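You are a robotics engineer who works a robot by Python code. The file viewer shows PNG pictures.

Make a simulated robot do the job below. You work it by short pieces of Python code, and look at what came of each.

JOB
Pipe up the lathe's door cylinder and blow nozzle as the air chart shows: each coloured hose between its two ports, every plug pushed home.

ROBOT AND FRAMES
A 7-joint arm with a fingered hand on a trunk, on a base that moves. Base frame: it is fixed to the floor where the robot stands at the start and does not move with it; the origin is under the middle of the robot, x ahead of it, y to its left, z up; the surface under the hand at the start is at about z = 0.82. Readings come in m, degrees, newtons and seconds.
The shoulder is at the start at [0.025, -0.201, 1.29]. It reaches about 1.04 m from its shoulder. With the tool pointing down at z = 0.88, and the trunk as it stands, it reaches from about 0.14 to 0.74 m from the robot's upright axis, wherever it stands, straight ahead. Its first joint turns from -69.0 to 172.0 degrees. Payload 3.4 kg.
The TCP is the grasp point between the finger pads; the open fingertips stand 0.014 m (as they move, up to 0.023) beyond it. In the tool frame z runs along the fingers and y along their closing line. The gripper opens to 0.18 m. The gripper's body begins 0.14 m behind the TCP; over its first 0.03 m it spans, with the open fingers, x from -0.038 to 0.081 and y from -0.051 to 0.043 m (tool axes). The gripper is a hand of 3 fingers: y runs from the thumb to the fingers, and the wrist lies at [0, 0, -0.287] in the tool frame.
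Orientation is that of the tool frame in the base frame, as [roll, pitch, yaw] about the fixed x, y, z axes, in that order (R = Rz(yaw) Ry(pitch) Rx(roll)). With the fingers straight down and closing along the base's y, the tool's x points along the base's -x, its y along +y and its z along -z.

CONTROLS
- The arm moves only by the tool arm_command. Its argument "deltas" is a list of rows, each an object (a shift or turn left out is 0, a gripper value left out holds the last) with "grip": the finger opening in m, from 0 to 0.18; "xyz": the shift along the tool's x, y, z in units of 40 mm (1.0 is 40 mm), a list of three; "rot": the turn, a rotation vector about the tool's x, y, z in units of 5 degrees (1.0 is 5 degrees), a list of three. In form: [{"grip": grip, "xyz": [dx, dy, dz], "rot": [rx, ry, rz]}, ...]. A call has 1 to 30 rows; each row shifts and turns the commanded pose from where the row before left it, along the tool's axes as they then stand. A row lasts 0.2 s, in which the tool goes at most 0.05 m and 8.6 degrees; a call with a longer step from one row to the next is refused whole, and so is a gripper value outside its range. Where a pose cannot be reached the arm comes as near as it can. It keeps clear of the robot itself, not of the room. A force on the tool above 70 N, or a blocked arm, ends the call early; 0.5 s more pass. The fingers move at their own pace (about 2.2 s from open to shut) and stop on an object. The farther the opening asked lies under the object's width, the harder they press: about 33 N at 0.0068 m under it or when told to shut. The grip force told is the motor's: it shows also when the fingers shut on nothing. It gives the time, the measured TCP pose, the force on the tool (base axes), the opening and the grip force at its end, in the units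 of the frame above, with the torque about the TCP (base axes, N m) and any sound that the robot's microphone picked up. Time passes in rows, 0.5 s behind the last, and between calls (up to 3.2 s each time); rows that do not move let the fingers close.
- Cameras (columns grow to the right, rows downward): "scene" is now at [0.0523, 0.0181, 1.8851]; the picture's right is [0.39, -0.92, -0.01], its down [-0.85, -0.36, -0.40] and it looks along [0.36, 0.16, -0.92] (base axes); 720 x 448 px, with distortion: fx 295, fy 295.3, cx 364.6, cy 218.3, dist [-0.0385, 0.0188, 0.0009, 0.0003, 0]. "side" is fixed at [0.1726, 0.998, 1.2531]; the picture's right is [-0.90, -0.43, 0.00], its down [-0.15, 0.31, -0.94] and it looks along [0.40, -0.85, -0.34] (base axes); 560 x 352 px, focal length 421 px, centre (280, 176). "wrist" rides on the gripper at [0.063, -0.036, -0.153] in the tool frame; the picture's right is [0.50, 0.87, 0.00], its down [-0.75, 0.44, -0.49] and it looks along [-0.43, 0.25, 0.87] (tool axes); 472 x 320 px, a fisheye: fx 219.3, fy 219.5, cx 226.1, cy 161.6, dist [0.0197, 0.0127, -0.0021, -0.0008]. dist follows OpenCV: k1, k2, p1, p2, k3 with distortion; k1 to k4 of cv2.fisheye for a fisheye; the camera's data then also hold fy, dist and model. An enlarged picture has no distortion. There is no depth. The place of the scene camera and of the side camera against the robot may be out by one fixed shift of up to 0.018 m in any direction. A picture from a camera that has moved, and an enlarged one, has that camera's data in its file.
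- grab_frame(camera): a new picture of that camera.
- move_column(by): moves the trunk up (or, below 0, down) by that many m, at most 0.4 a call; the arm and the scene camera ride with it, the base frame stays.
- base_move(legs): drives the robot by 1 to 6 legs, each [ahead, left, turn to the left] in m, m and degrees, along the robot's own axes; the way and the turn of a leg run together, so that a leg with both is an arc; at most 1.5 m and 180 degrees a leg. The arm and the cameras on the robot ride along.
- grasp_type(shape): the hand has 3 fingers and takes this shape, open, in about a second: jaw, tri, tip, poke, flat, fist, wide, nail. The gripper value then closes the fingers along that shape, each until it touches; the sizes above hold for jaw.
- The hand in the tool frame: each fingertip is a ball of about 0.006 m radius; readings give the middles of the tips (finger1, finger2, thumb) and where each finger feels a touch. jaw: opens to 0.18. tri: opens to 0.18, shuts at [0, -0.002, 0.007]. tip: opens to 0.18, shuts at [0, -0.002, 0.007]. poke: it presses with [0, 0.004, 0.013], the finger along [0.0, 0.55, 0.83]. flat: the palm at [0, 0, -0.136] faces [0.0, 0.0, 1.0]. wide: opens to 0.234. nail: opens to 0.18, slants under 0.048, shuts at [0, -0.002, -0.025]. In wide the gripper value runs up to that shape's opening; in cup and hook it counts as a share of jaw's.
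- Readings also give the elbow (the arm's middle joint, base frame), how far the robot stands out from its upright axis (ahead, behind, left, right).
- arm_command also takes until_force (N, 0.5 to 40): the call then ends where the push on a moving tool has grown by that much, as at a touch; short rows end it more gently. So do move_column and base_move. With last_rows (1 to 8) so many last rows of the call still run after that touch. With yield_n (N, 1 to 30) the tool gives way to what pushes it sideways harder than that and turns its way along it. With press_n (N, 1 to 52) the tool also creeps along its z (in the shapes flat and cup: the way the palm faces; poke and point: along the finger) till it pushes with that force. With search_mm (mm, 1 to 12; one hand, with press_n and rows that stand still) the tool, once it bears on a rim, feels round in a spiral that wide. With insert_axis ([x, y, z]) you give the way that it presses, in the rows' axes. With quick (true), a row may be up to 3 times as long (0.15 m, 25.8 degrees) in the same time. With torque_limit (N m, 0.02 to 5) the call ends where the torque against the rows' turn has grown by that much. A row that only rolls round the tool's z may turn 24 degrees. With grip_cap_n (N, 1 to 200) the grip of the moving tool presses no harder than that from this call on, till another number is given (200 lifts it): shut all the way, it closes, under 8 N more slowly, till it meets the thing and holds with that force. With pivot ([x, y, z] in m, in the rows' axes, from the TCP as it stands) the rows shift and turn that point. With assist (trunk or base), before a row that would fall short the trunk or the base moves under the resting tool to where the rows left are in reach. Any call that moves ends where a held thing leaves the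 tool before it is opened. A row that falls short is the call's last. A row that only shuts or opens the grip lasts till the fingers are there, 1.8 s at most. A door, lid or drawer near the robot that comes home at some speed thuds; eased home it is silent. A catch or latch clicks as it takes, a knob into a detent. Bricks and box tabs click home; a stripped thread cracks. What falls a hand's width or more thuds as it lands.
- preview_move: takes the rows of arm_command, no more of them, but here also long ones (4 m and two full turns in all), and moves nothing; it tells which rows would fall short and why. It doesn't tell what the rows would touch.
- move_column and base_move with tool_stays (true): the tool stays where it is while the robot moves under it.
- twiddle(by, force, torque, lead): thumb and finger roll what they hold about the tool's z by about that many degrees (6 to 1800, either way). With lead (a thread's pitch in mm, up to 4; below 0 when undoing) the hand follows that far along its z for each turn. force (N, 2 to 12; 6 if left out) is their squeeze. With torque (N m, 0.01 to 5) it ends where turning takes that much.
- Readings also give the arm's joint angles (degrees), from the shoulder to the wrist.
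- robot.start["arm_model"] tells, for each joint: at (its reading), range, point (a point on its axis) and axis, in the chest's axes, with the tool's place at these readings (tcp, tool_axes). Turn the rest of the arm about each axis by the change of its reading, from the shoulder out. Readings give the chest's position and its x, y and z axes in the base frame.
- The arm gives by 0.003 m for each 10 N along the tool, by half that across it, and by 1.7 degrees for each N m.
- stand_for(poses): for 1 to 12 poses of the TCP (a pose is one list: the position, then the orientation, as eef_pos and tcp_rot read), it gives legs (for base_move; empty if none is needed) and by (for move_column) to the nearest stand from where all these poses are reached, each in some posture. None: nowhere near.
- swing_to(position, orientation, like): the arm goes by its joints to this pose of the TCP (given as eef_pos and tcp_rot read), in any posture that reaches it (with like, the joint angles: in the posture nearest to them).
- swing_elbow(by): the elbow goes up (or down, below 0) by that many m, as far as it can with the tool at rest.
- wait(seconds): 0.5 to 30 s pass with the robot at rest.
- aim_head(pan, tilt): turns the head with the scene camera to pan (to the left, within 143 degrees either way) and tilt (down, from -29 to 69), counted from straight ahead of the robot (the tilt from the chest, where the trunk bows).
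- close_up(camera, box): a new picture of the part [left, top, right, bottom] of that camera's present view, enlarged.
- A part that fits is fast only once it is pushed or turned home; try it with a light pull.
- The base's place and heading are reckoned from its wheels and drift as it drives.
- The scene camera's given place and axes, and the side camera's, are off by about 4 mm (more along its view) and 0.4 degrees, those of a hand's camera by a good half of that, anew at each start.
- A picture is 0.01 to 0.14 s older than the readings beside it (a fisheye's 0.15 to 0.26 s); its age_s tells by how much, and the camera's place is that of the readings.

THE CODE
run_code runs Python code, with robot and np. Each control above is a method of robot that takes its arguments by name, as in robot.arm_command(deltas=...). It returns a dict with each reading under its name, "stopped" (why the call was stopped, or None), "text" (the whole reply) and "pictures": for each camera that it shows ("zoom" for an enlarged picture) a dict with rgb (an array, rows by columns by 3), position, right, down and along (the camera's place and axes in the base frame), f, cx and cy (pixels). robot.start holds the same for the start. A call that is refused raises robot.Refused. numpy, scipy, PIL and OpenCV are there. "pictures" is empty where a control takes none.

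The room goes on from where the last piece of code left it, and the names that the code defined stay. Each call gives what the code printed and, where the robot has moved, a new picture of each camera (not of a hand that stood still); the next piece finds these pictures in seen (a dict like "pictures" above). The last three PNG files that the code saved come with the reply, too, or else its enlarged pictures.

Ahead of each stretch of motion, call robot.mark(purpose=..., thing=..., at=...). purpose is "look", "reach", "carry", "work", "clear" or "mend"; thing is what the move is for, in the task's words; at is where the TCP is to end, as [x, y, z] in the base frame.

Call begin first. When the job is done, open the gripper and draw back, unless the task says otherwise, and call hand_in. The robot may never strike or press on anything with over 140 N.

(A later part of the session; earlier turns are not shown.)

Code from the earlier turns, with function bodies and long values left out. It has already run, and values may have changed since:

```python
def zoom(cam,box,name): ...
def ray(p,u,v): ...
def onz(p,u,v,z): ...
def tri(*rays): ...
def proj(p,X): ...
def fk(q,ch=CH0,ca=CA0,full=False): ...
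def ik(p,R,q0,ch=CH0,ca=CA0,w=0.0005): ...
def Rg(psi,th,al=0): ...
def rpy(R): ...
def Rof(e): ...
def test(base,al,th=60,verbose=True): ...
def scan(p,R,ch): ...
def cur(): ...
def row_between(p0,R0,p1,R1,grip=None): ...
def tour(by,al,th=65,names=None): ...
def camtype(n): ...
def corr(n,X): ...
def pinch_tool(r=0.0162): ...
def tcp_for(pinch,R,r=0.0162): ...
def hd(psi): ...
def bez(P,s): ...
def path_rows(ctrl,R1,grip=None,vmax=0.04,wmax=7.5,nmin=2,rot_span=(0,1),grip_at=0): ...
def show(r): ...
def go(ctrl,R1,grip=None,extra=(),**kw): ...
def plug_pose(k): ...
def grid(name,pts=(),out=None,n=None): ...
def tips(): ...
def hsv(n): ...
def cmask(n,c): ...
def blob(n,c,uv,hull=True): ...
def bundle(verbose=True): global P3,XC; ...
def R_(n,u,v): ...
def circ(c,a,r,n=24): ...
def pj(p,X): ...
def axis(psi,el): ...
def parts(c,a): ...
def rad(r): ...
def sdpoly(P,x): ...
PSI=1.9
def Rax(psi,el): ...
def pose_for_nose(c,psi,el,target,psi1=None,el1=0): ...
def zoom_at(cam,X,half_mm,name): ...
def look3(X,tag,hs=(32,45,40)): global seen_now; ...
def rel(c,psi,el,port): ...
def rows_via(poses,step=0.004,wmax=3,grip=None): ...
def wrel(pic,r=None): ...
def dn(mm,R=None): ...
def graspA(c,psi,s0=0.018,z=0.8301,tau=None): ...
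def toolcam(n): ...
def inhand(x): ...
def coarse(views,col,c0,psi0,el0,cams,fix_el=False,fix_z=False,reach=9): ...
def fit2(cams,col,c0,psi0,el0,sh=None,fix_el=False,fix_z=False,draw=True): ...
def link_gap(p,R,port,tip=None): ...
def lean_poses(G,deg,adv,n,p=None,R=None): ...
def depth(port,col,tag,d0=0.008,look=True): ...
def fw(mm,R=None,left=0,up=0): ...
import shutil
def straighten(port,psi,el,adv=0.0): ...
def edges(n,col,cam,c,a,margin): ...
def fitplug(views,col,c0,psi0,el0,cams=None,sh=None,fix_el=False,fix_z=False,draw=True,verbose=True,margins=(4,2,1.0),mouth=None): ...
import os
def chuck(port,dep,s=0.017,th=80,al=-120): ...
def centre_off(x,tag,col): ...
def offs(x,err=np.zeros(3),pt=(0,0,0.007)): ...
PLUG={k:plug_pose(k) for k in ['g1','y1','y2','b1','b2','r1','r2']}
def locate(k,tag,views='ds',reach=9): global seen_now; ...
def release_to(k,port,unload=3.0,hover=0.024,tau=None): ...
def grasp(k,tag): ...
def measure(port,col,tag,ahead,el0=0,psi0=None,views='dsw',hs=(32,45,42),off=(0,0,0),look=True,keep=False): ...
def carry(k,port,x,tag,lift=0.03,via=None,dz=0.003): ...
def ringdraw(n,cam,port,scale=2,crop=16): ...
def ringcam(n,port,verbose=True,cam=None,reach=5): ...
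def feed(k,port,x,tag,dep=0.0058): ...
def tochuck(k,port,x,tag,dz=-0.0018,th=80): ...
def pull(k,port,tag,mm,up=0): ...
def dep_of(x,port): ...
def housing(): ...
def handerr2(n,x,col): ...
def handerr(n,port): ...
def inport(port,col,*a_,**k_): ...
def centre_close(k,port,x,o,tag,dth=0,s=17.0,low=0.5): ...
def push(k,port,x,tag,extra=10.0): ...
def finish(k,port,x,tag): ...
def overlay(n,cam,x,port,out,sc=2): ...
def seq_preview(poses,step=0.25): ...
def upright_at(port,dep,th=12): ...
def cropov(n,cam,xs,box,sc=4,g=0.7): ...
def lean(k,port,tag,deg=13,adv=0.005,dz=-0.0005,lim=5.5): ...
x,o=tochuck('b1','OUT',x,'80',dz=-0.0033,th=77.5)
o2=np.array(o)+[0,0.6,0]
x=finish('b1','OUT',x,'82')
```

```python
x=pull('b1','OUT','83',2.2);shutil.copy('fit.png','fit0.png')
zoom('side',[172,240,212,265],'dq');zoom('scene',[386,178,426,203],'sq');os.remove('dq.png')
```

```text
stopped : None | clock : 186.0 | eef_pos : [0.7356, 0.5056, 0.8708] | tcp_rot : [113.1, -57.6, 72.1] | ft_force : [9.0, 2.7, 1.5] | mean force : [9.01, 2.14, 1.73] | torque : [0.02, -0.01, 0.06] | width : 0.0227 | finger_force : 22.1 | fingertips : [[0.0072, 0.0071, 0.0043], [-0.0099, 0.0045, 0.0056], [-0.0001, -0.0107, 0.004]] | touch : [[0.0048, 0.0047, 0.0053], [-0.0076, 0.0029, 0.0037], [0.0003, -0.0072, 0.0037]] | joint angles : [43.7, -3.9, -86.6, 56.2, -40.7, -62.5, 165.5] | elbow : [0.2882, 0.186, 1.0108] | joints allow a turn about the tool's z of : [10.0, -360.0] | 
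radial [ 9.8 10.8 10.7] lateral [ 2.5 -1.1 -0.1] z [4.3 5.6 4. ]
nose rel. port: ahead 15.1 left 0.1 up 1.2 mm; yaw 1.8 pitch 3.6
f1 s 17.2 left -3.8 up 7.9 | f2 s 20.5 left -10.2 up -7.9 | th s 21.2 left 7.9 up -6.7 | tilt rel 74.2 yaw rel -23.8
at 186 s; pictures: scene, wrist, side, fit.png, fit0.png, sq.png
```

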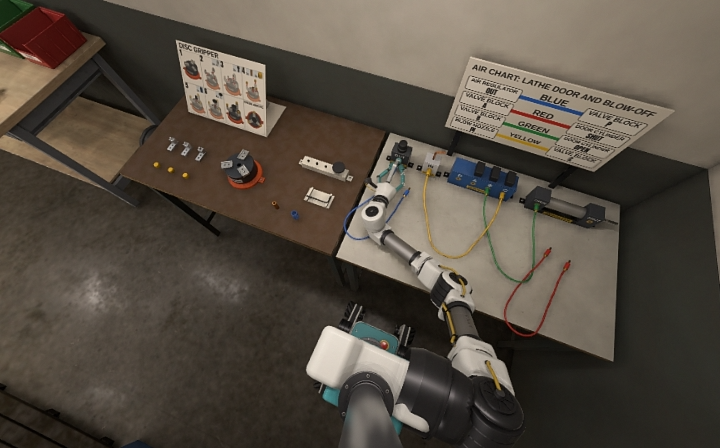

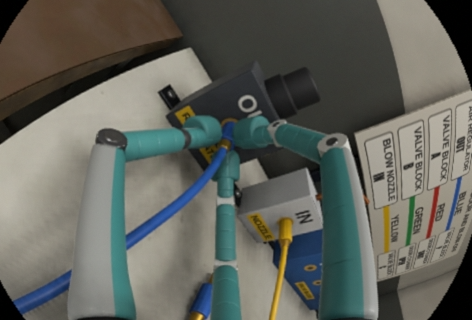

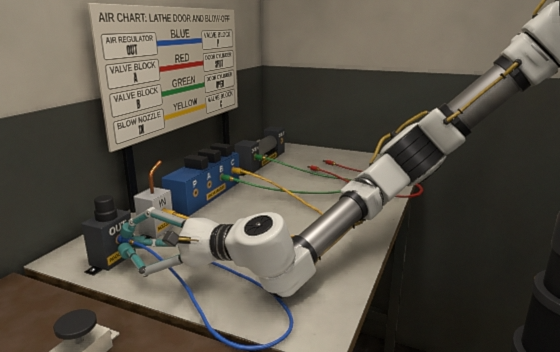

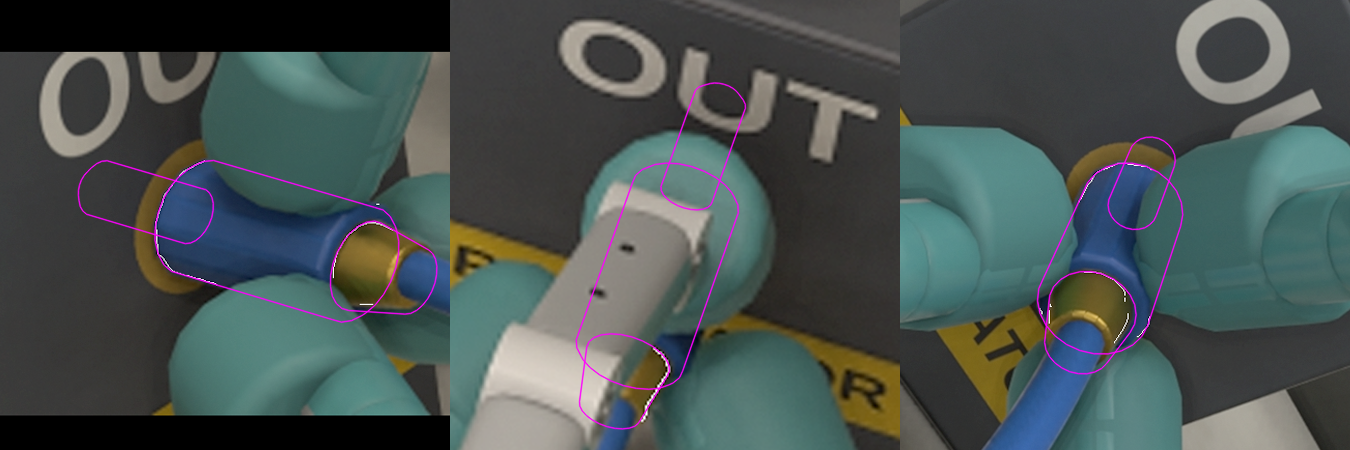

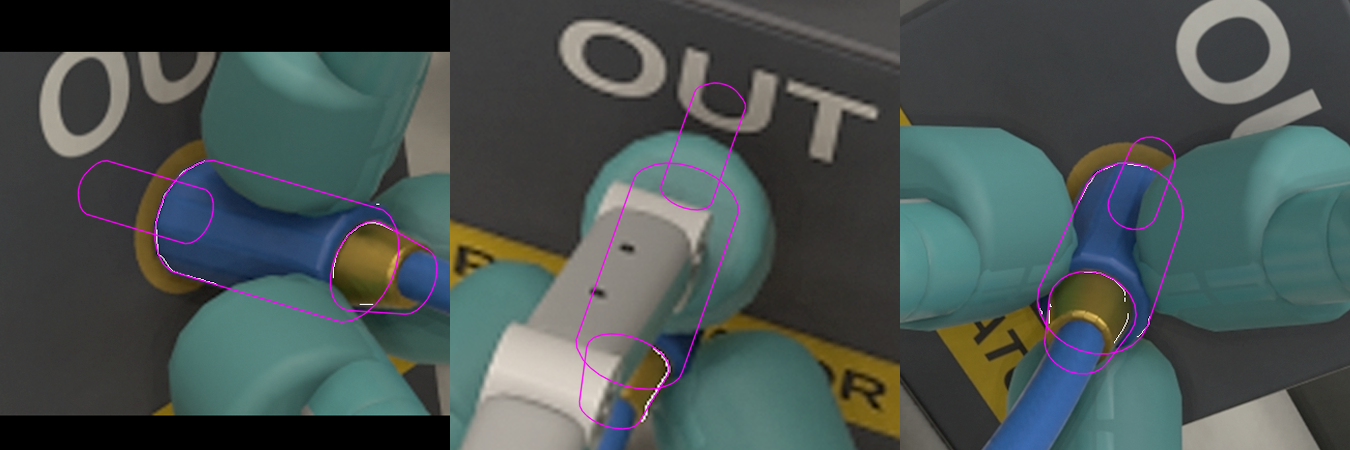

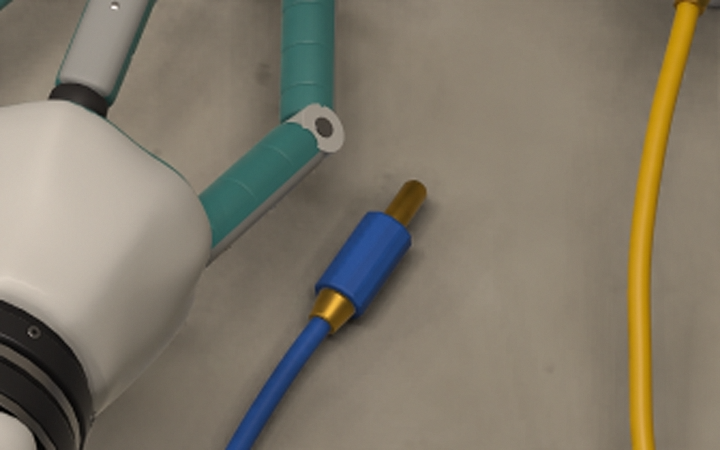

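```python
ps_=corr('sq',XC);c2=onz(ps_,363,262,0.8298);t2=onz(ps_,418,183,0.8298)
PLUG['b2']=(c2,np.degrees(np.arctan2(*(t2-c2)[1::-1])));print(PLUG['b2'])
x=locate('b2','84',views='s');shutil.copy('fit.png','fit0.png')
if np.linalg.norm(x[0]-c2)<0.004:
    release_to('b2','OUT',unload=3.5)
    x=locate('b2','85',views='w');inhand(x)
```

```text
(array([0.6496, 0.4315, 0.8298]), np.float64(-10.850477020817083))
plug [0.6484 0.4312 0.8298] psi -11.0 el 0.0 shifts [ 0. -0.] n [272] cost 5.0
every row is in reach
stopped : None | clock : 190.1 | eef_pos : [0.6415, 0.4282, 0.8595] | tcp_rot : [-179.5, -12.1, -11.0] | ft_force : [0.0, 0.4, 0.9] | torque : [0.04, 0.0, 0.02] | width : 0.0329 | finger_force : 0.1 | fingertips : [[0.0206, 0.011, 0.0073], [-0.0197, 0.0108, 0.0075], [0.0001, -0.0219, 0.0075]] | joint angles : [43.6, -14.1, -41.2, 70.6, 9.0, -103.7, 145.0] | elbow : [0.2948, 0.2445, 1.0342] | joints allow a turn about the tool's z of : [30.0, -350.0] | 
  rows 15 err mm [ 0.3  0.7 -1.4] rot err [ 0.46 -0.19  0.11]
radial [23.3 22.5 21.9] lateral [-0.8 -0.5  0.1] z [7.3 7.5 7.5]
plug [0.6496 0.4296 0.8298] psi -11.4 el -0.0 shifts [-0. -0.] n [230] cost 5.2
f1 s -1.1 left -13.8 up 26.8 | f2 s 38.3 left -13.8 up 18.1 | th s 19.2 left 19.0 up 22.6 | tilt rel 12.1 yaw rel -0.5
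at 190 s; pictures: scene, wrist, side, fit0.png, fit.png
```

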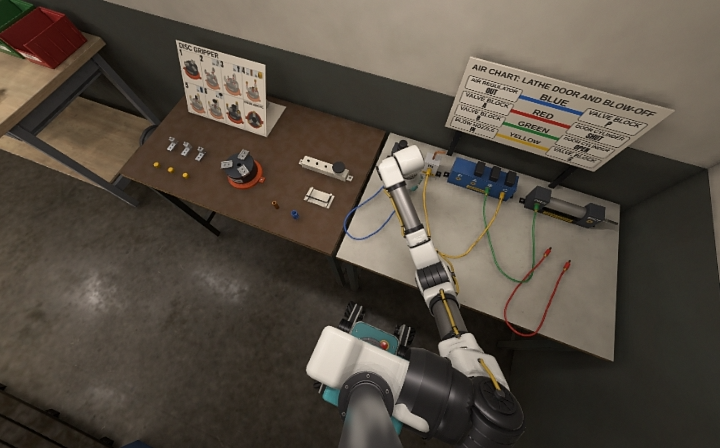

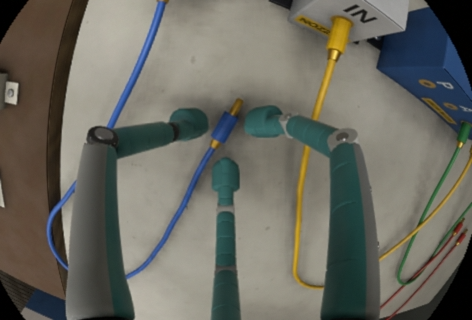

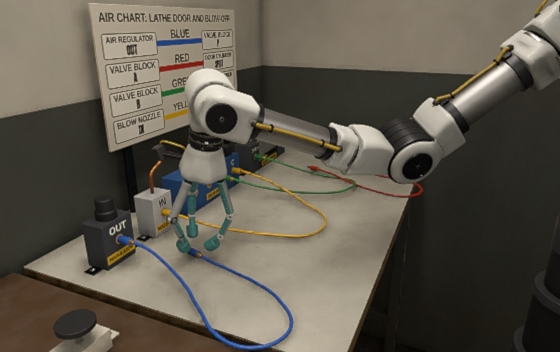

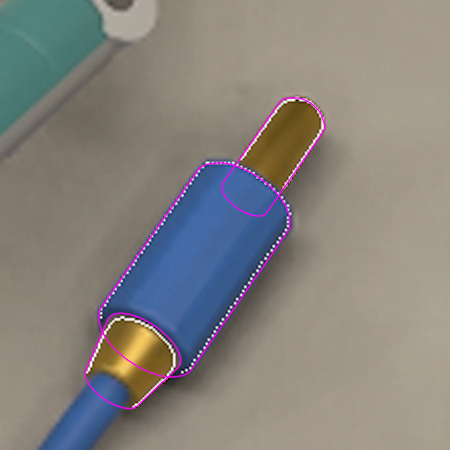

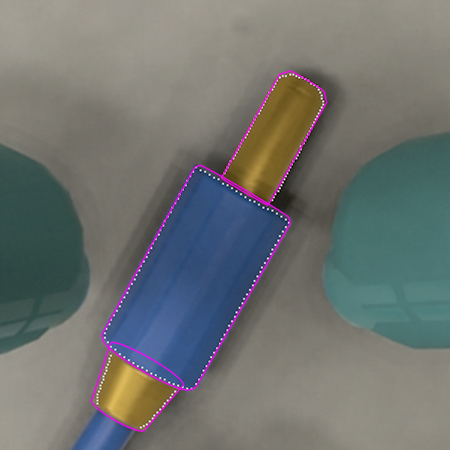

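```python
x=grasp('b2','86')
```

```text
stopped : stopped in row 10: the force on the tool changed by as much as was asked; the commanded pose now lies on the row's line, as far along as the tool got | clock : 192.8 | eef_pos : [0.6421, 0.4278, 0.8373] | tcp_rot : [179.8, -11.9, -11.3] | ft_force : [-0.7, 0.3, 2.0] | torque : [0.01, 0.06, 0.01] | width : 0.029 | finger_force : 0.1 | fingertips : [[0.0181, 0.0107, 0.0082], [-0.018, 0.0101, 0.0064], [0.0, -0.021, 0.0078]] | touch : [None, [-0.0183, 0.0069, 0.0143], None] | joint angles : [43.3, -13.7, -42.6, 67.9, 9.4, -101.1, 146.0] | elbow : [0.2918, 0.2391, 1.0313] | joints allow a turn about the tool's z of : [30.0, -350.0] | stopped in row 10 : the force on the tool changed by as much as was asked; the commanded pose now lies on the row's line, as far along as the tool got | 
radial [21.  20.6 21. ] lateral [ 0.2 -0.3  0. ] z [8.2 6.4 7.8]
stopped : None | clock : 195.2 | eef_pos : [0.6434, 0.4266, 0.8365] | tcp_rot : [179.8, -12.0, -11.3] | ft_force : [0.1, 0.1, 2.1] | mean force : [0.8, 0.13, 1.3] | torque : [0.03, 0.0, -0.03] | width : 0.0169 | finger_force : 5.9 | fingertips : [[0.0093, 0.0055, 0.0057], [-0.0108, 0.0061, 0.006], [0.0003, -0.0155, 0.0073]] | touch : [[0.008, 0.0017, 0.0083], [-0.0083, 0.0025, 0.0065], [0.0008, -0.0112, 0.0083]] | joint angles : [43.1, -13.6, -42.6, 68.0, 9.2, -100.9, 145.9] | elbow : [0.291, 0.2414, 1.0291] | joints allow a turn about the tool's z of : [30.0, -350.0] | 
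radial [10.8 12.4 15.5] lateral [ 0.1 -0.1  0.3] z [5.7 6.  7.3]
plug [0.6525 0.4302 0.8298] psi -7.3 el -0.0 shifts [-0. -0.] n [286] cost 8.2
f1 s 11.7 left -11.0 up 3.1 | f2 s 31.3 left -10.2 up -1.4 | th s 18.7 left 10.6 up -0.4 | tilt rel 12.0 yaw rel 4.1
at 195 s; pictures: scene, wrist, side, fit.png
```

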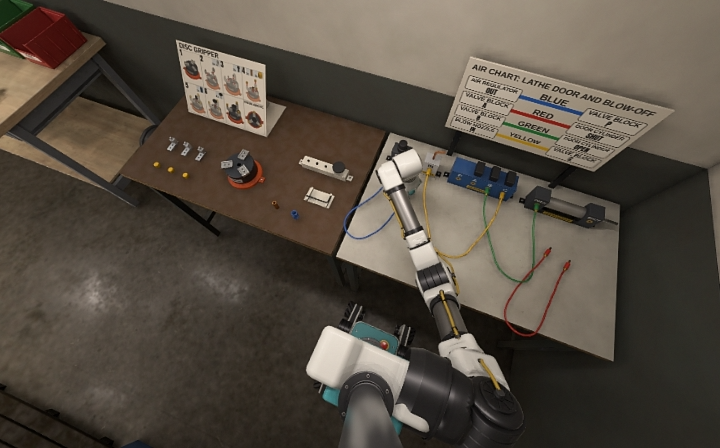

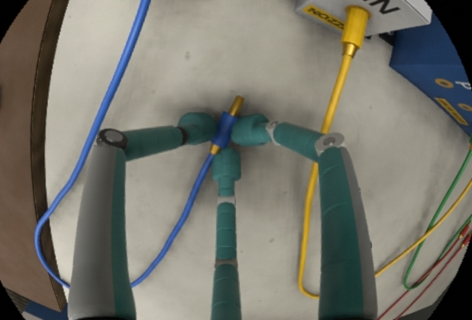

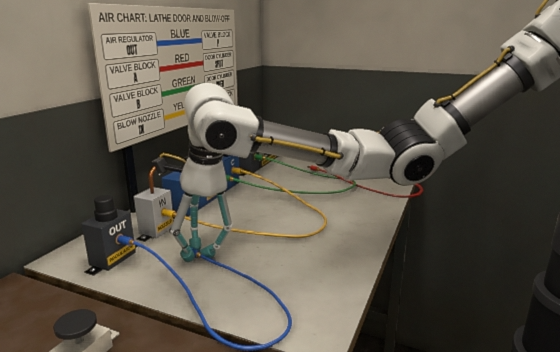

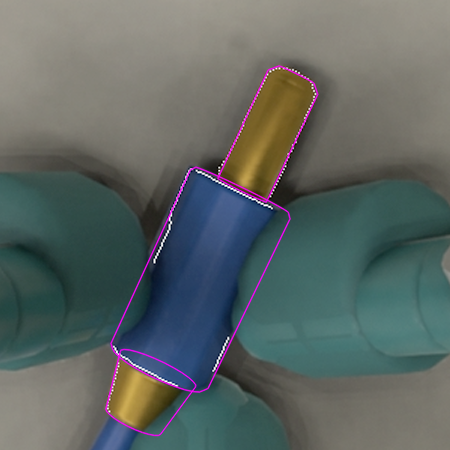

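```python
p,R=cur();goal,R1=pose_for_nose(x[0],x[1]+1.5,0,P3['P']-0.008*hd(PSI)+[0,0,0.003])
via=[np.array([0.645,0.35,0.915])]
P=[p,p+[0,0,0.08]]+via+[goal-0.04*hd(PSI)+[0,0,0.008],goal]
print(np.round([bez(P,t) for t in np.linspace(0,1,9)],3))
x,cams=carry('b2','P',(x[0],x[1]+1.5,0),'87',lift=0.065,via=via,dz=0.003)
if x is not None:
    overlay('w87',cams['w87'],x,'P','ow.png');overlay('d87',cams['d87'],x,'P','od.png')
```

```text
[[0.643 0.427 0.836]
 [0.644 0.42  0.869]
 [0.646 0.402 0.89 ]
 [0.651 0.375 0.9  ]
 [0.659 0.343 0.902]
 [0.671 0.311 0.9  ]
 [0.686 0.281 0.894]
 [0.703 0.26  0.887]
 [0.723 0.252 0.882]]
every row is in reach
stopped : None | clock : 199.0 | eef_pos : [0.7204, 0.2531, 0.8808] | tcp_rot : [179.8, -11.8, -3.7] | ft_force : [-0.1, 0.0, -0.8] | torque : [0.0, -0.04, -0.01] | width : 0.0156 | finger_force : 6.5 | fingertips : [[0.0091, 0.0066, 0.007], [-0.0108, 0.0061, 0.006], [0.0003, -0.0155, 0.0073]] | touch : [[0.0088, 0.0019, 0.0101], [-0.0089, 0.0025, 0.0071], [-0.0005, -0.0113, 0.008]] | joint angles : [49.3, 0.8, -33.0, 70.6, 18.7, -101.7, 124.8] | elbow : [0.3296, 0.1405, 1.0535] | joints allow a turn about the tool's z of : [70.0, -320.0] | 
  rows 17 err mm [-2.5  0.6 -1.4] rot err [ 0.01  0.2  -0.14]
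radial [11.2 12.4 15.5] lateral [ 1.2 -0.1  0.3] z [7.  6.  7.3]
d87 ring shift mm [0.25 0.29] score 0.77
s87 no ring
w87 ring shift mm [ 0.1  -0.31] score 0.58
plug [0.7286 0.2576 0.8725] psi 0.8 el -3.1 shifts [ 0.  -0.  -0.   0.  -0.2 -0.3] n [170, 0, 275] cost 9.4
nose rel. port: ahead -10.9 left -0.1 up -1.6 mm; yaw -1.1 pitch -3.1
f1 s 11.6 left -11.8 up 3.4 | f2 s 31.0 left -9.7 up -0.7 | th s 18.3 left 10.9 up 0.9 | tilt rel 14.8 yaw rel 4.7
at 199 s; pictures: scene, wrist, side, fit.png, ow.png, od.png
```

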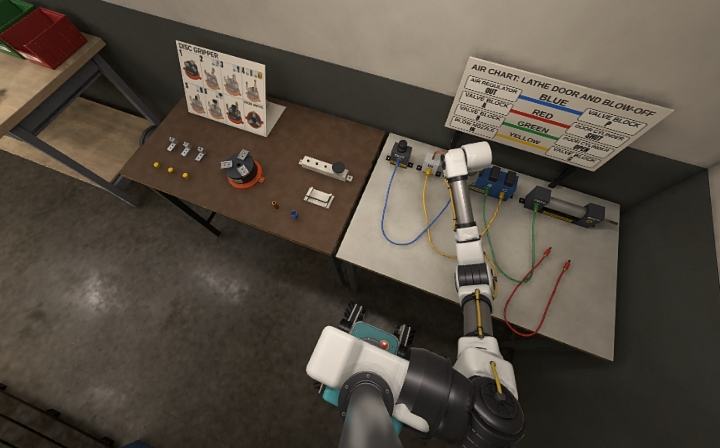

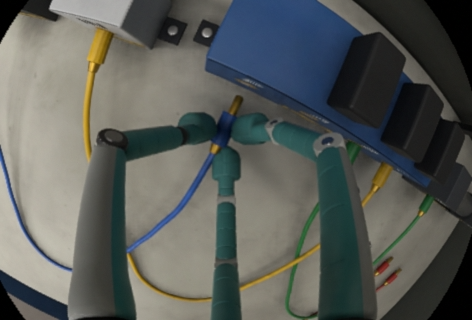

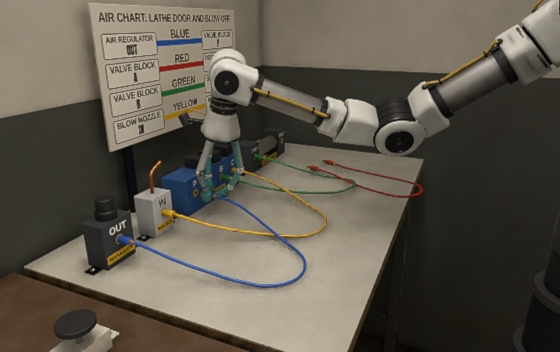

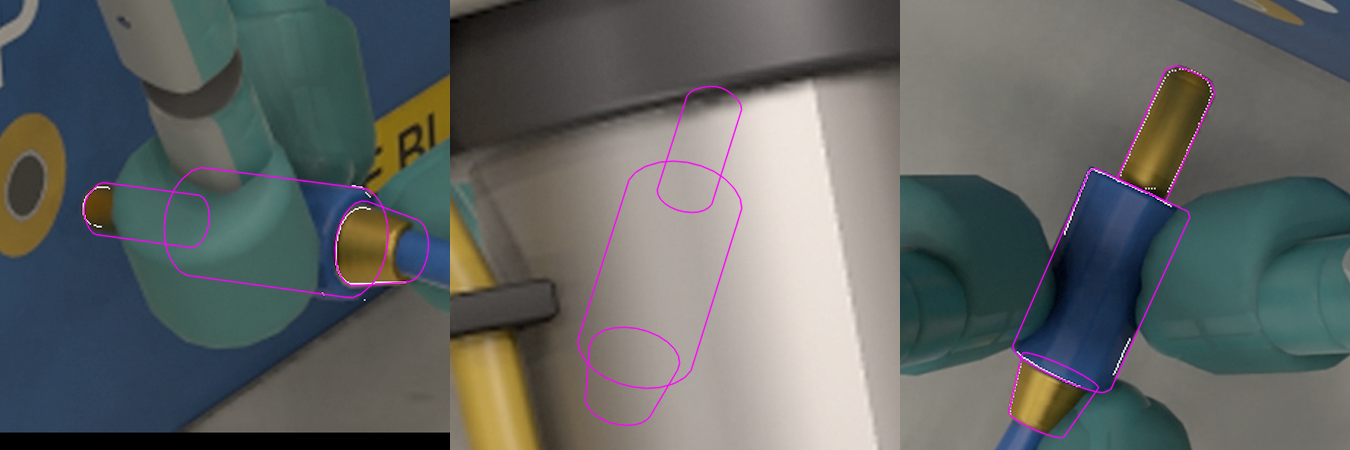

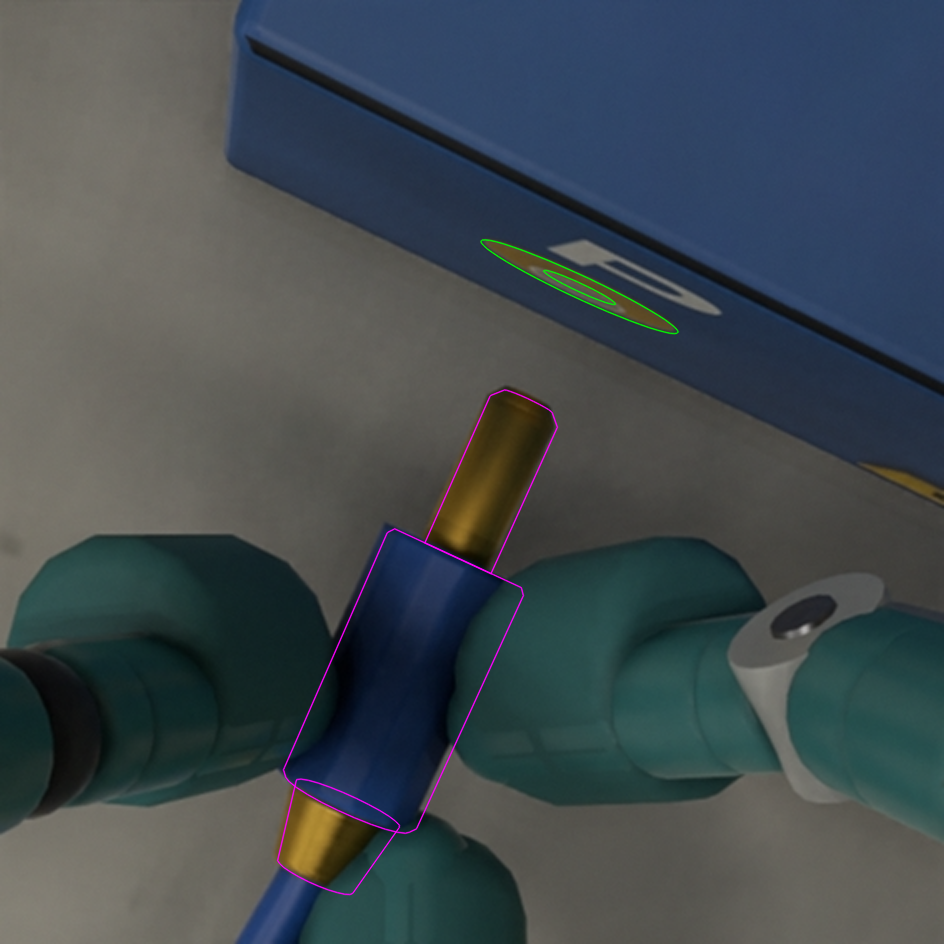

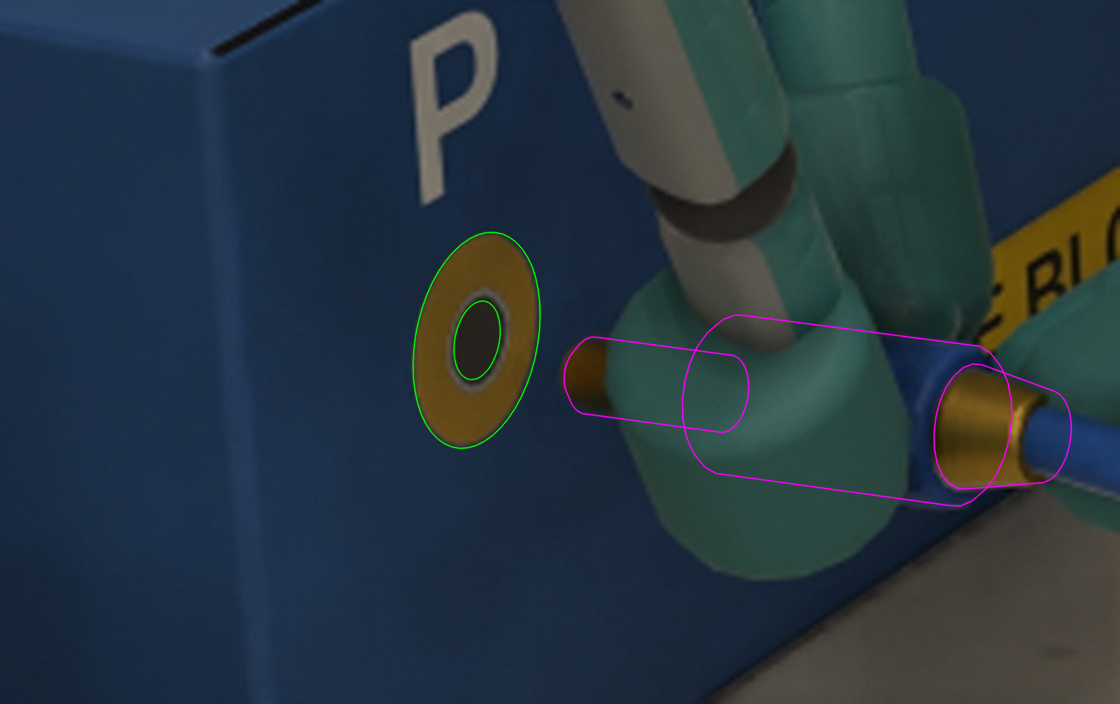

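```python
x=(x[0]+np.array([0.0001,0.0002,0.0001]),x[1],x[2]+0.2)
x=feed('b2','P',x,'88',dep=0.0056)
```

```text
stopped : None | clock : 201.2 | eef_pos : [0.7381, 0.2521, 0.8807] | tcp_rot : [-179.9, -14.6, -2.8] | ft_force : [-2.7, 0.2, -0.3] | mean force : [-2.67, -0.2, -0.71] | torque : [-0.01, 0.0, 0.0] | width : 0.0155 | finger_force : 6.1 | fingertips : [[0.0091, 0.0066, 0.007], [-0.0096, 0.0048, 0.0064], [0.0003, -0.0155, 0.0073]] | touch : [[0.0102, 0.0018, 0.0113], [-0.009, 0.0024, 0.0067], [-0.0002, -0.0113, 0.0077]] | joint angles : [49.5, 1.0, -33.4, 69.5, 18.1, -98.3, 123.7] | elbow : [0.3344, 0.1434, 1.0564] | joints allow a turn about the tool's z of : [70.0, -320.0] | 
radial [11.2 10.7 15.5] lateral [ 1.2 -0.6  0.3] z [7.  6.4 7.3]
gaps [13.8, 0.3, -0.4]
nose rel. port: ahead 4.1 left -0.0 up -0.0 mm; yaw -1.3 pitch -0.1
f1 s 8.4 left -13.4 up 3.7 | f2 s 26.5 left -10.5 up -0.5 | th s 15.5 left 9.2 up 1.2 | tilt rel 14.7 yaw rel 3.5
at 201 s; pictures: scene, wrist, side, fit.png
```

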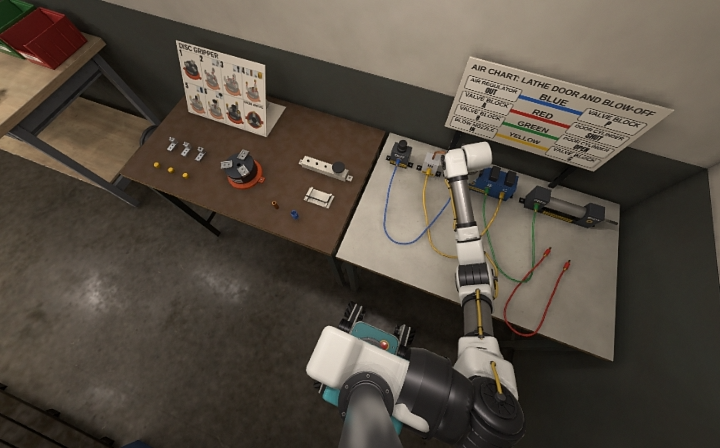

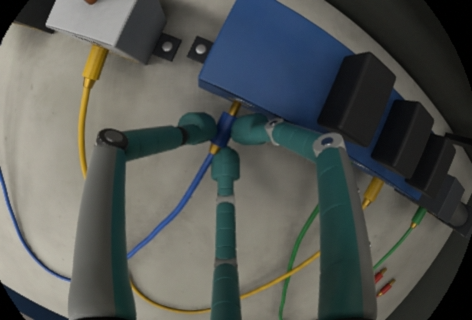

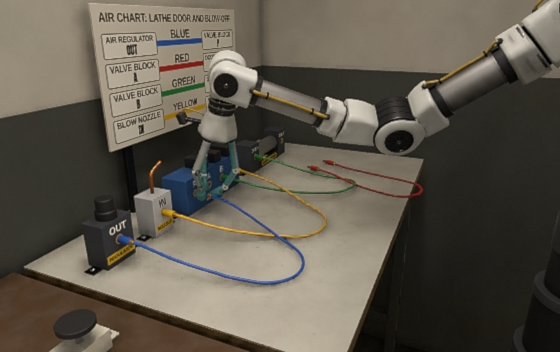

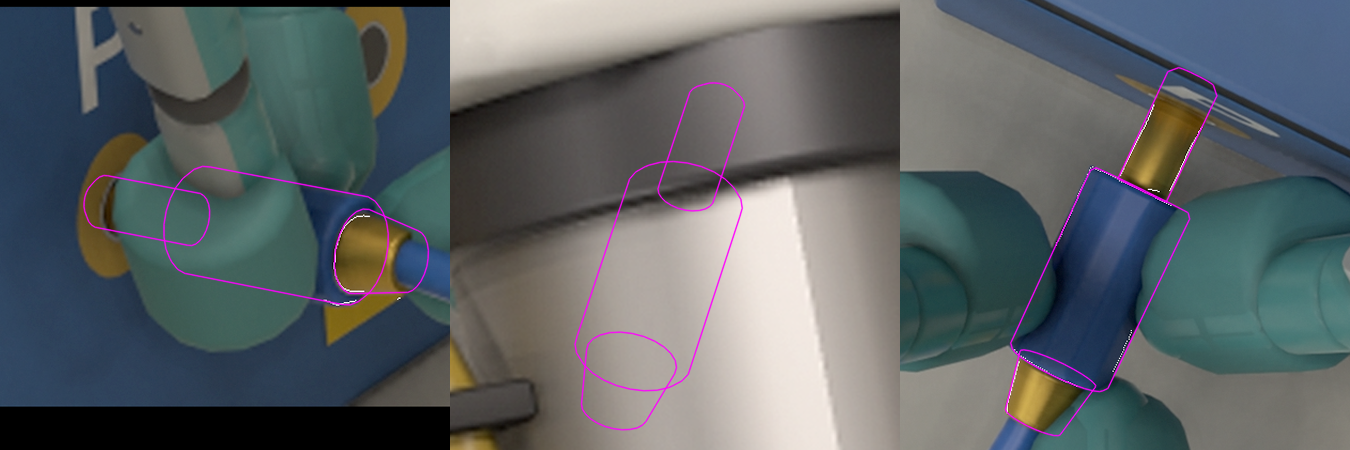

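```python
x=lean('b2','P','89',deg=13,adv=0.0055,dz=0.0)
```

```text
stopped : None | clock : 202.8 | eef_pos : [0.7399, 0.2532, 0.8786] | tcp_rot : [-178.7, -27.3, -3.2] | ft_force : [-5.8, 0.6, -0.4] | mean force : [-5.87, -0.29, 0.14] | torque : [0.01, 0.06, 0.0] | width : 0.0166 | finger_force : 6.0 | fingertips : [[0.009, 0.0048, 0.0054], [-0.0108, 0.0046, 0.0071], [0.0003, -0.0155, 0.0073]] | touch : [[0.0096, 0.0022, 0.0129], [-0.0107, 0.0018, 0.0076], [-0.0005, -0.0112, 0.0076]] | joint angles : [41.0, 4.9, -35.8, 82.3, 10.9, -90.0, 127.4] | elbow : [0.2921, 0.1132, 1.0111] | joints allow a turn about the tool's z of : [70.0, -360.0] | 
radial [10.2 11.7 15.5] lateral [-0.3 -1.4  0.3] z [5.4 7.1 7.3]
gaps [11.9, 6.1, 8.4]
nose rel. port: ahead 7.7 left -0.1 up 0.3 mm; yaw -1.6 pitch 3.7
f1 s 9.6 left -10.6 up 6.8 | f2 s 27.1 left -9.3 up -2.7 | th s 15.8 left 10.1 up 1.9 | tilt rel 23.6 yaw rel 3.3
at 203 s; pictures: scene, wrist, side, fit.png
```

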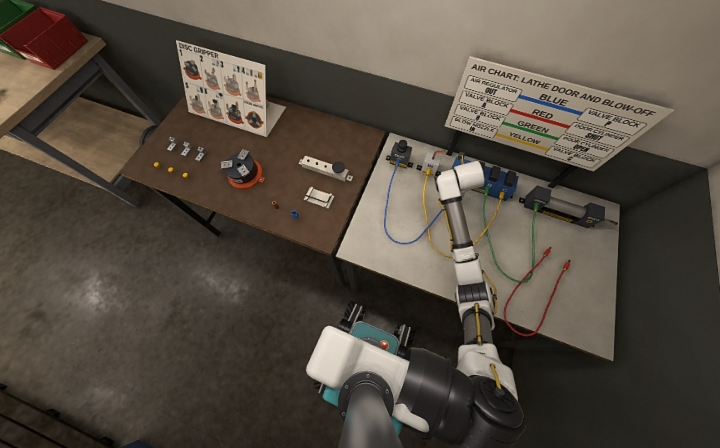

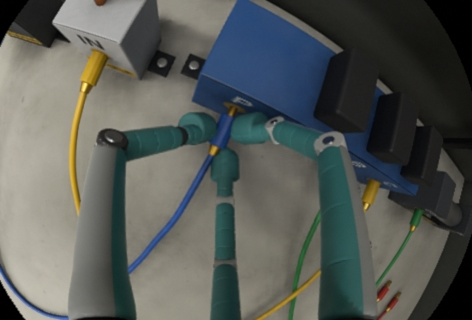

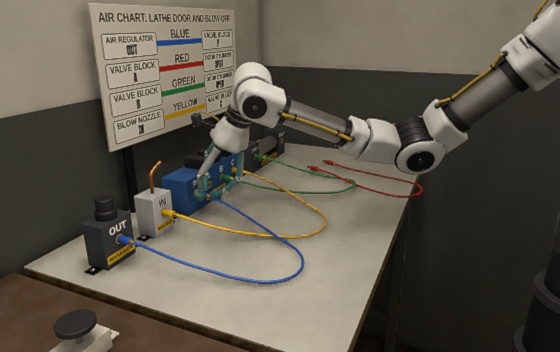

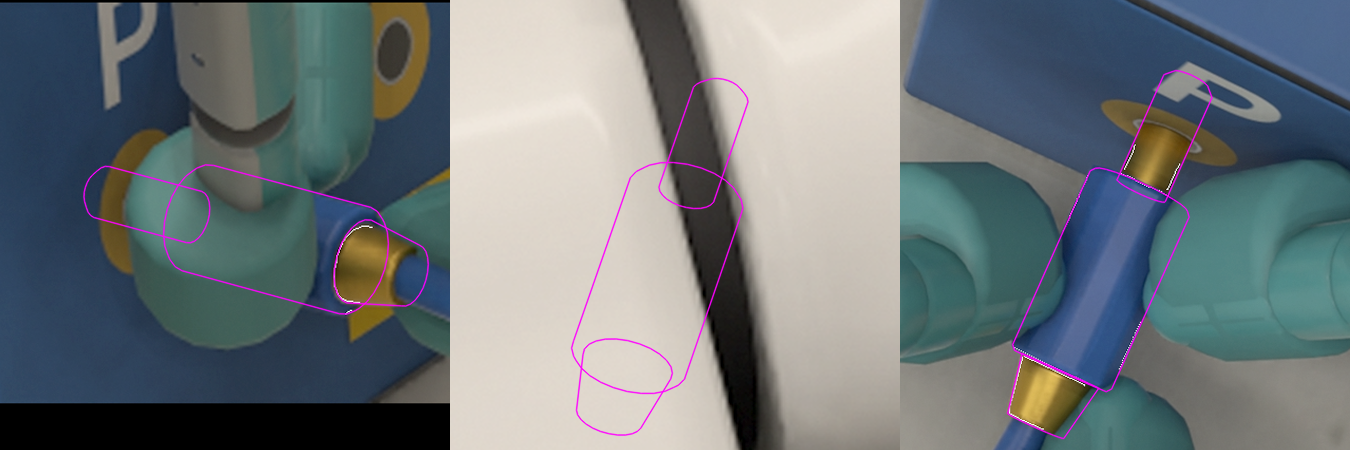

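```python
x,o=tochuck('b2','P',x,'90',dz=-0.003,th=77.5);housing()
```

```text
every row is in reach
stopped : None | clock : 205.8 | eef_pos : [0.7373, 0.2571, 0.8714] | tcp_rot : [113.1, -57.6, 72.0] | ft_force : [0.2, 0.2, 0.1] | torque : [0.03, 0.03, 0.0] | width : 0.0313 | finger_force : 0.1 | fingertips : [[0.0187, 0.0111, 0.0069], [-0.0193, 0.0114, 0.0071], [0.0005, -0.0222, 0.0068]] | joint angles : [21.6, 19.3, -50.9, 81.8, -52.8, -41.2, 148.1] | elbow : [0.1756, 0.0264, 0.9482] | joints allow a turn about the tool's z of : [80.0, -360.0] | 
radial [21.7 22.4 22.2] lateral [0.3 0.2 0.5] z [6.9 7.1 6.8]
nose rel. port: ahead 8.4 left 0.1 up 0.8 mm; yaw 0.0 pitch 5.2
f1 s 10.5 left -0.7 up 20.4 | f2 s 20.2 left -20.1 up -10.8 | th s 20.3 left 18.9 up -10.6 | tilt rel 72.6 yaw rel -29.8
hand err [1.0706 0.3774 1.7339] centre s,left,up [15.7051 -0.1688  1.2912]
wrist z 0.932, housing lowest >= 0.841
at 206 s; pictures: scene, wrist, side, fit.png
```

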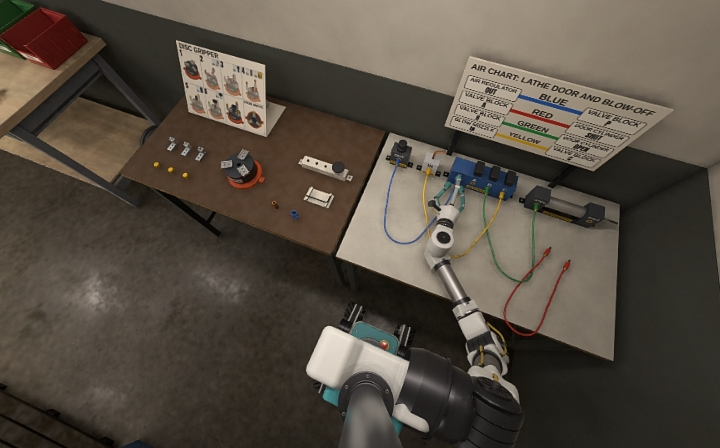

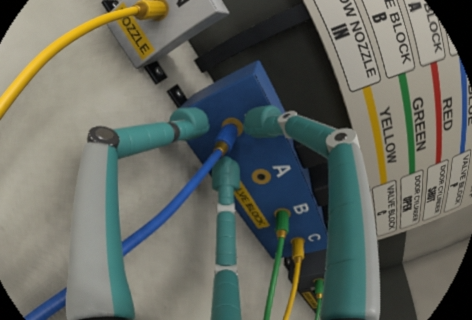

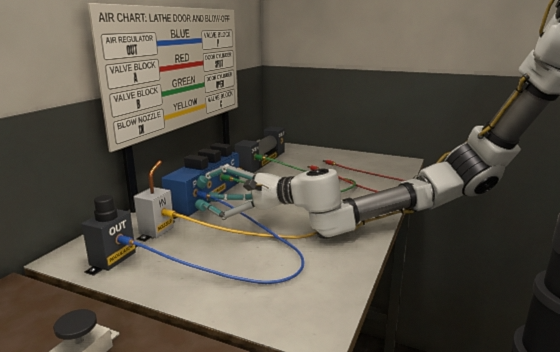

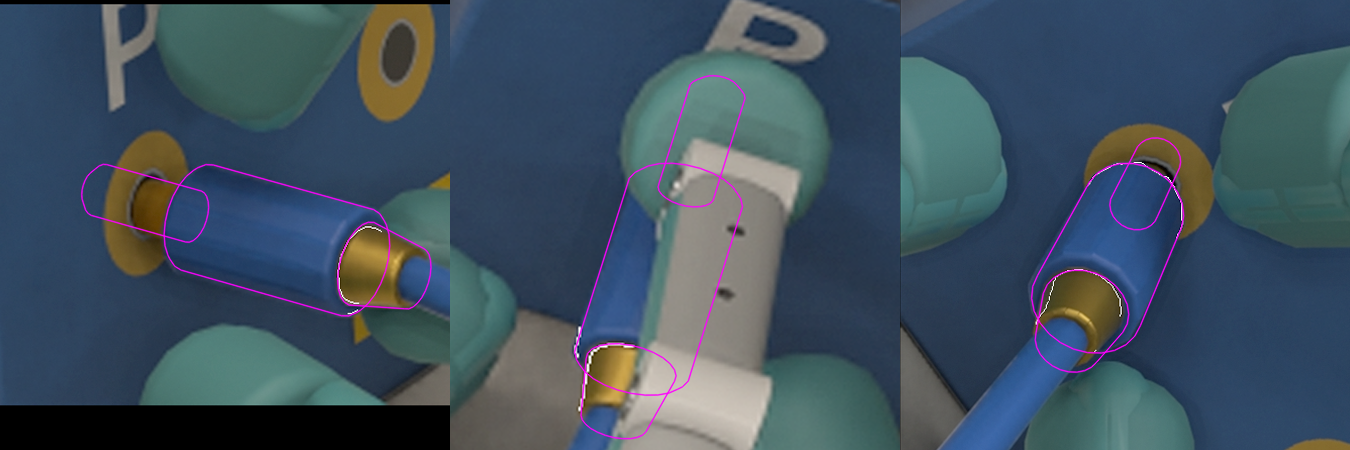

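```python
x=centre_close('b2','P',x,np.array(o)+[0,-0.1,-0.5],'91')
```

```text
stopped : None | clock : 207.4 | eef_pos : [0.737, 0.2562, 0.8704] | tcp_rot : [113.0, -57.6, 72.1] | ft_force : [2.5, -1.2, 1.6] | mean force : [1.63, -0.85, 1.5] | torque : [0.02, -0.02, -0.05] | width : 0.0196 | finger_force : 22.3 | fingertips : [[0.0079, 0.005, 0.005], [-0.0105, 0.006, 0.0065], [-0.0003, -0.0112, 0.0053]] | touch : [[0.0049, 0.0036, 0.0063], [-0.0074, 0.0046, 0.0041], [-0.0009, -0.0079, 0.0033]] | joint angles : [21.5, 19.2, -50.8, 81.7, -53.2, -41.1, 148.4] | elbow : [0.1766, 0.0273, 0.9457] | joints allow a turn about the tool's z of : [80.0, -360.0] | 
radial [ 9.3 12.1 11.2] lateral [ 0.4 -0.1 -0.3] z [5.  6.5 5.3]
nose rel. port: ahead 7.9 left -0.4 up 0.6 mm; yaw -2.4 pitch 4.8
f1 s 15.9 left -2.6 up 8.1 | f2 s 18.5 left -12.8 up -7.1 | th s 20.4 left 7.2 up -6.5 | tilt rel 73.0 yaw rel -38.2
at 207 s; pictures: scene, wrist, side, fit.png
```

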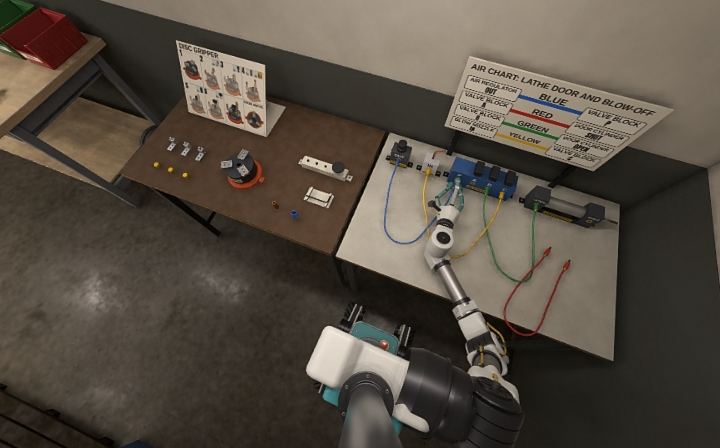

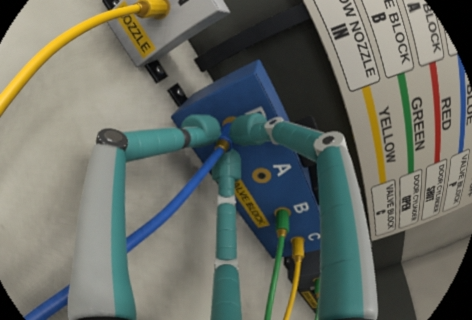

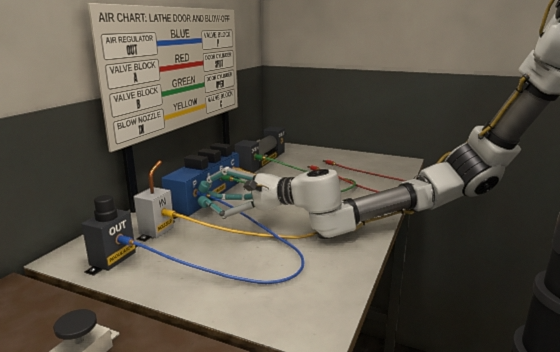

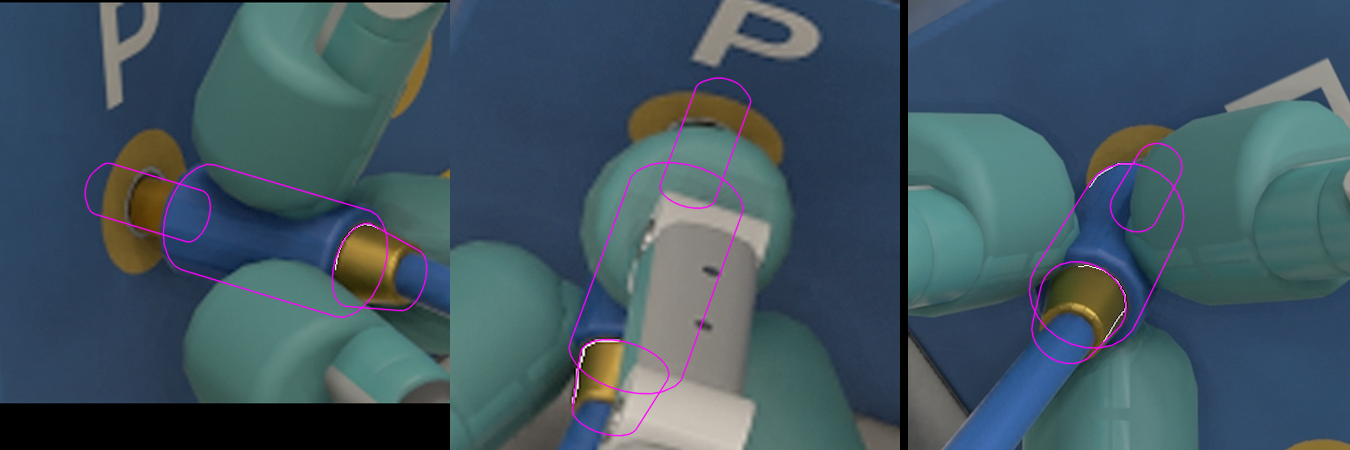

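```python
def finish(k,port,x,tag,ex=4.7):
    x,r=push(k,port,x,tag+'a');shutil.copy('fit.png','fit0.png')
    F=-np.array(r.get('mean force',r['ft_force']))@hd(PSI)
    if 'snap' in str(r.get('heard','')) and dep_of(x,port)>0.0145:
        x=pull(k,port,tag+'b',F*0.5+ex)
    return x
x=(x[0],PSI-1.6,4.5)
x=finish('b2','P',x,'92')
```

```text
stopped : None | clock : 210.0 | eef_pos : [0.746, 0.2565, 0.8718] | tcp_rot : [113.1, -57.5, 72.0] | ft_force : [-15.9, -1.6, 2.9] | mean force : [-15.36, -2.23, 3.31] | torque : [0.04, 0.0, -0.03] | width : 0.0208 | finger_force : 21.7 | fingertips : [[0.0073, 0.0055, 0.0043], [-0.0098, 0.0066, 0.0039], [0.0008, -0.0113, 0.0043]] | touch : [[0.0051, 0.0034, 0.0051], [-0.0075, 0.0037, 0.0048], [-0.0009, -0.0085, 0.0034]] | joint angles : [23.1, 18.8, -51.2, 79.6, -52.5, -40.3, 148.7] | elbow : [0.1864, 0.0311, 0.9516] | joints allow a turn about the tool's z of : [90.0, -360.0] | heard : snap | 
radial [ 9.1 11.8 11.3] lateral [1.1 0.8 0.8] z [4.3 3.9 4.3]
nose rel. port: ahead 16.0 left -0.3 up 0.9 mm; yaw -0.8 pitch 4.2
f1 s 15.8 left -2.5 up 8.7 | f2 s 20.0 left -12.1 up -4.9 | th s 19.9 left 8.7 up -4.9 | tilt rel 73.6 yaw rel -32.8
stopped : None | clock : 211.5 | eef_pos : [0.7439, 0.256, 0.8714] | tcp_rot : [112.9, -57.6, 72.2] | ft_force : [6.9, 0.0, -0.1] | mean force : [6.27, 0.16, 1.18] | torque : [0.01, -0.07, -0.01] | width : 0.0198 | finger_force : 22.2 | fingertips : [[0.0085, 0.0052, 0.0048], [-0.0109, 0.0063, 0.0057], [0.0008, -0.0113, 0.0043]] | touch : [[0.0048, 0.0037, 0.0056], [-0.0081, 0.0039, 0.0053], [-0.0016, -0.0077, 0.0046]] | joint angles : [22.3, 19.1, -50.9, 80.7, -52.8, -40.6, 148.6] | elbow : [0.1843, 0.024, 0.95] | joints allow a turn about the tool's z of : [80.0, -360.0] | 
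radial [10.  12.6 11.3] lateral [0.3 0.  0.8] z [4.8 5.7 4.3]
nose rel. port: ahead 16.0 left -0.2 up 0.8 mm; yaw -0.3 pitch 3.8
f1 s 17.3 left -1.8 up 9.0 | f2 s 20.8 left -12.6 up -6.8 | th s 21.9 left 8.5 up -5.2 | tilt rel 74.1 yaw rel -31.0
at 212 s; pictures: scene, wrist, side, fit0.png, fit.png
```

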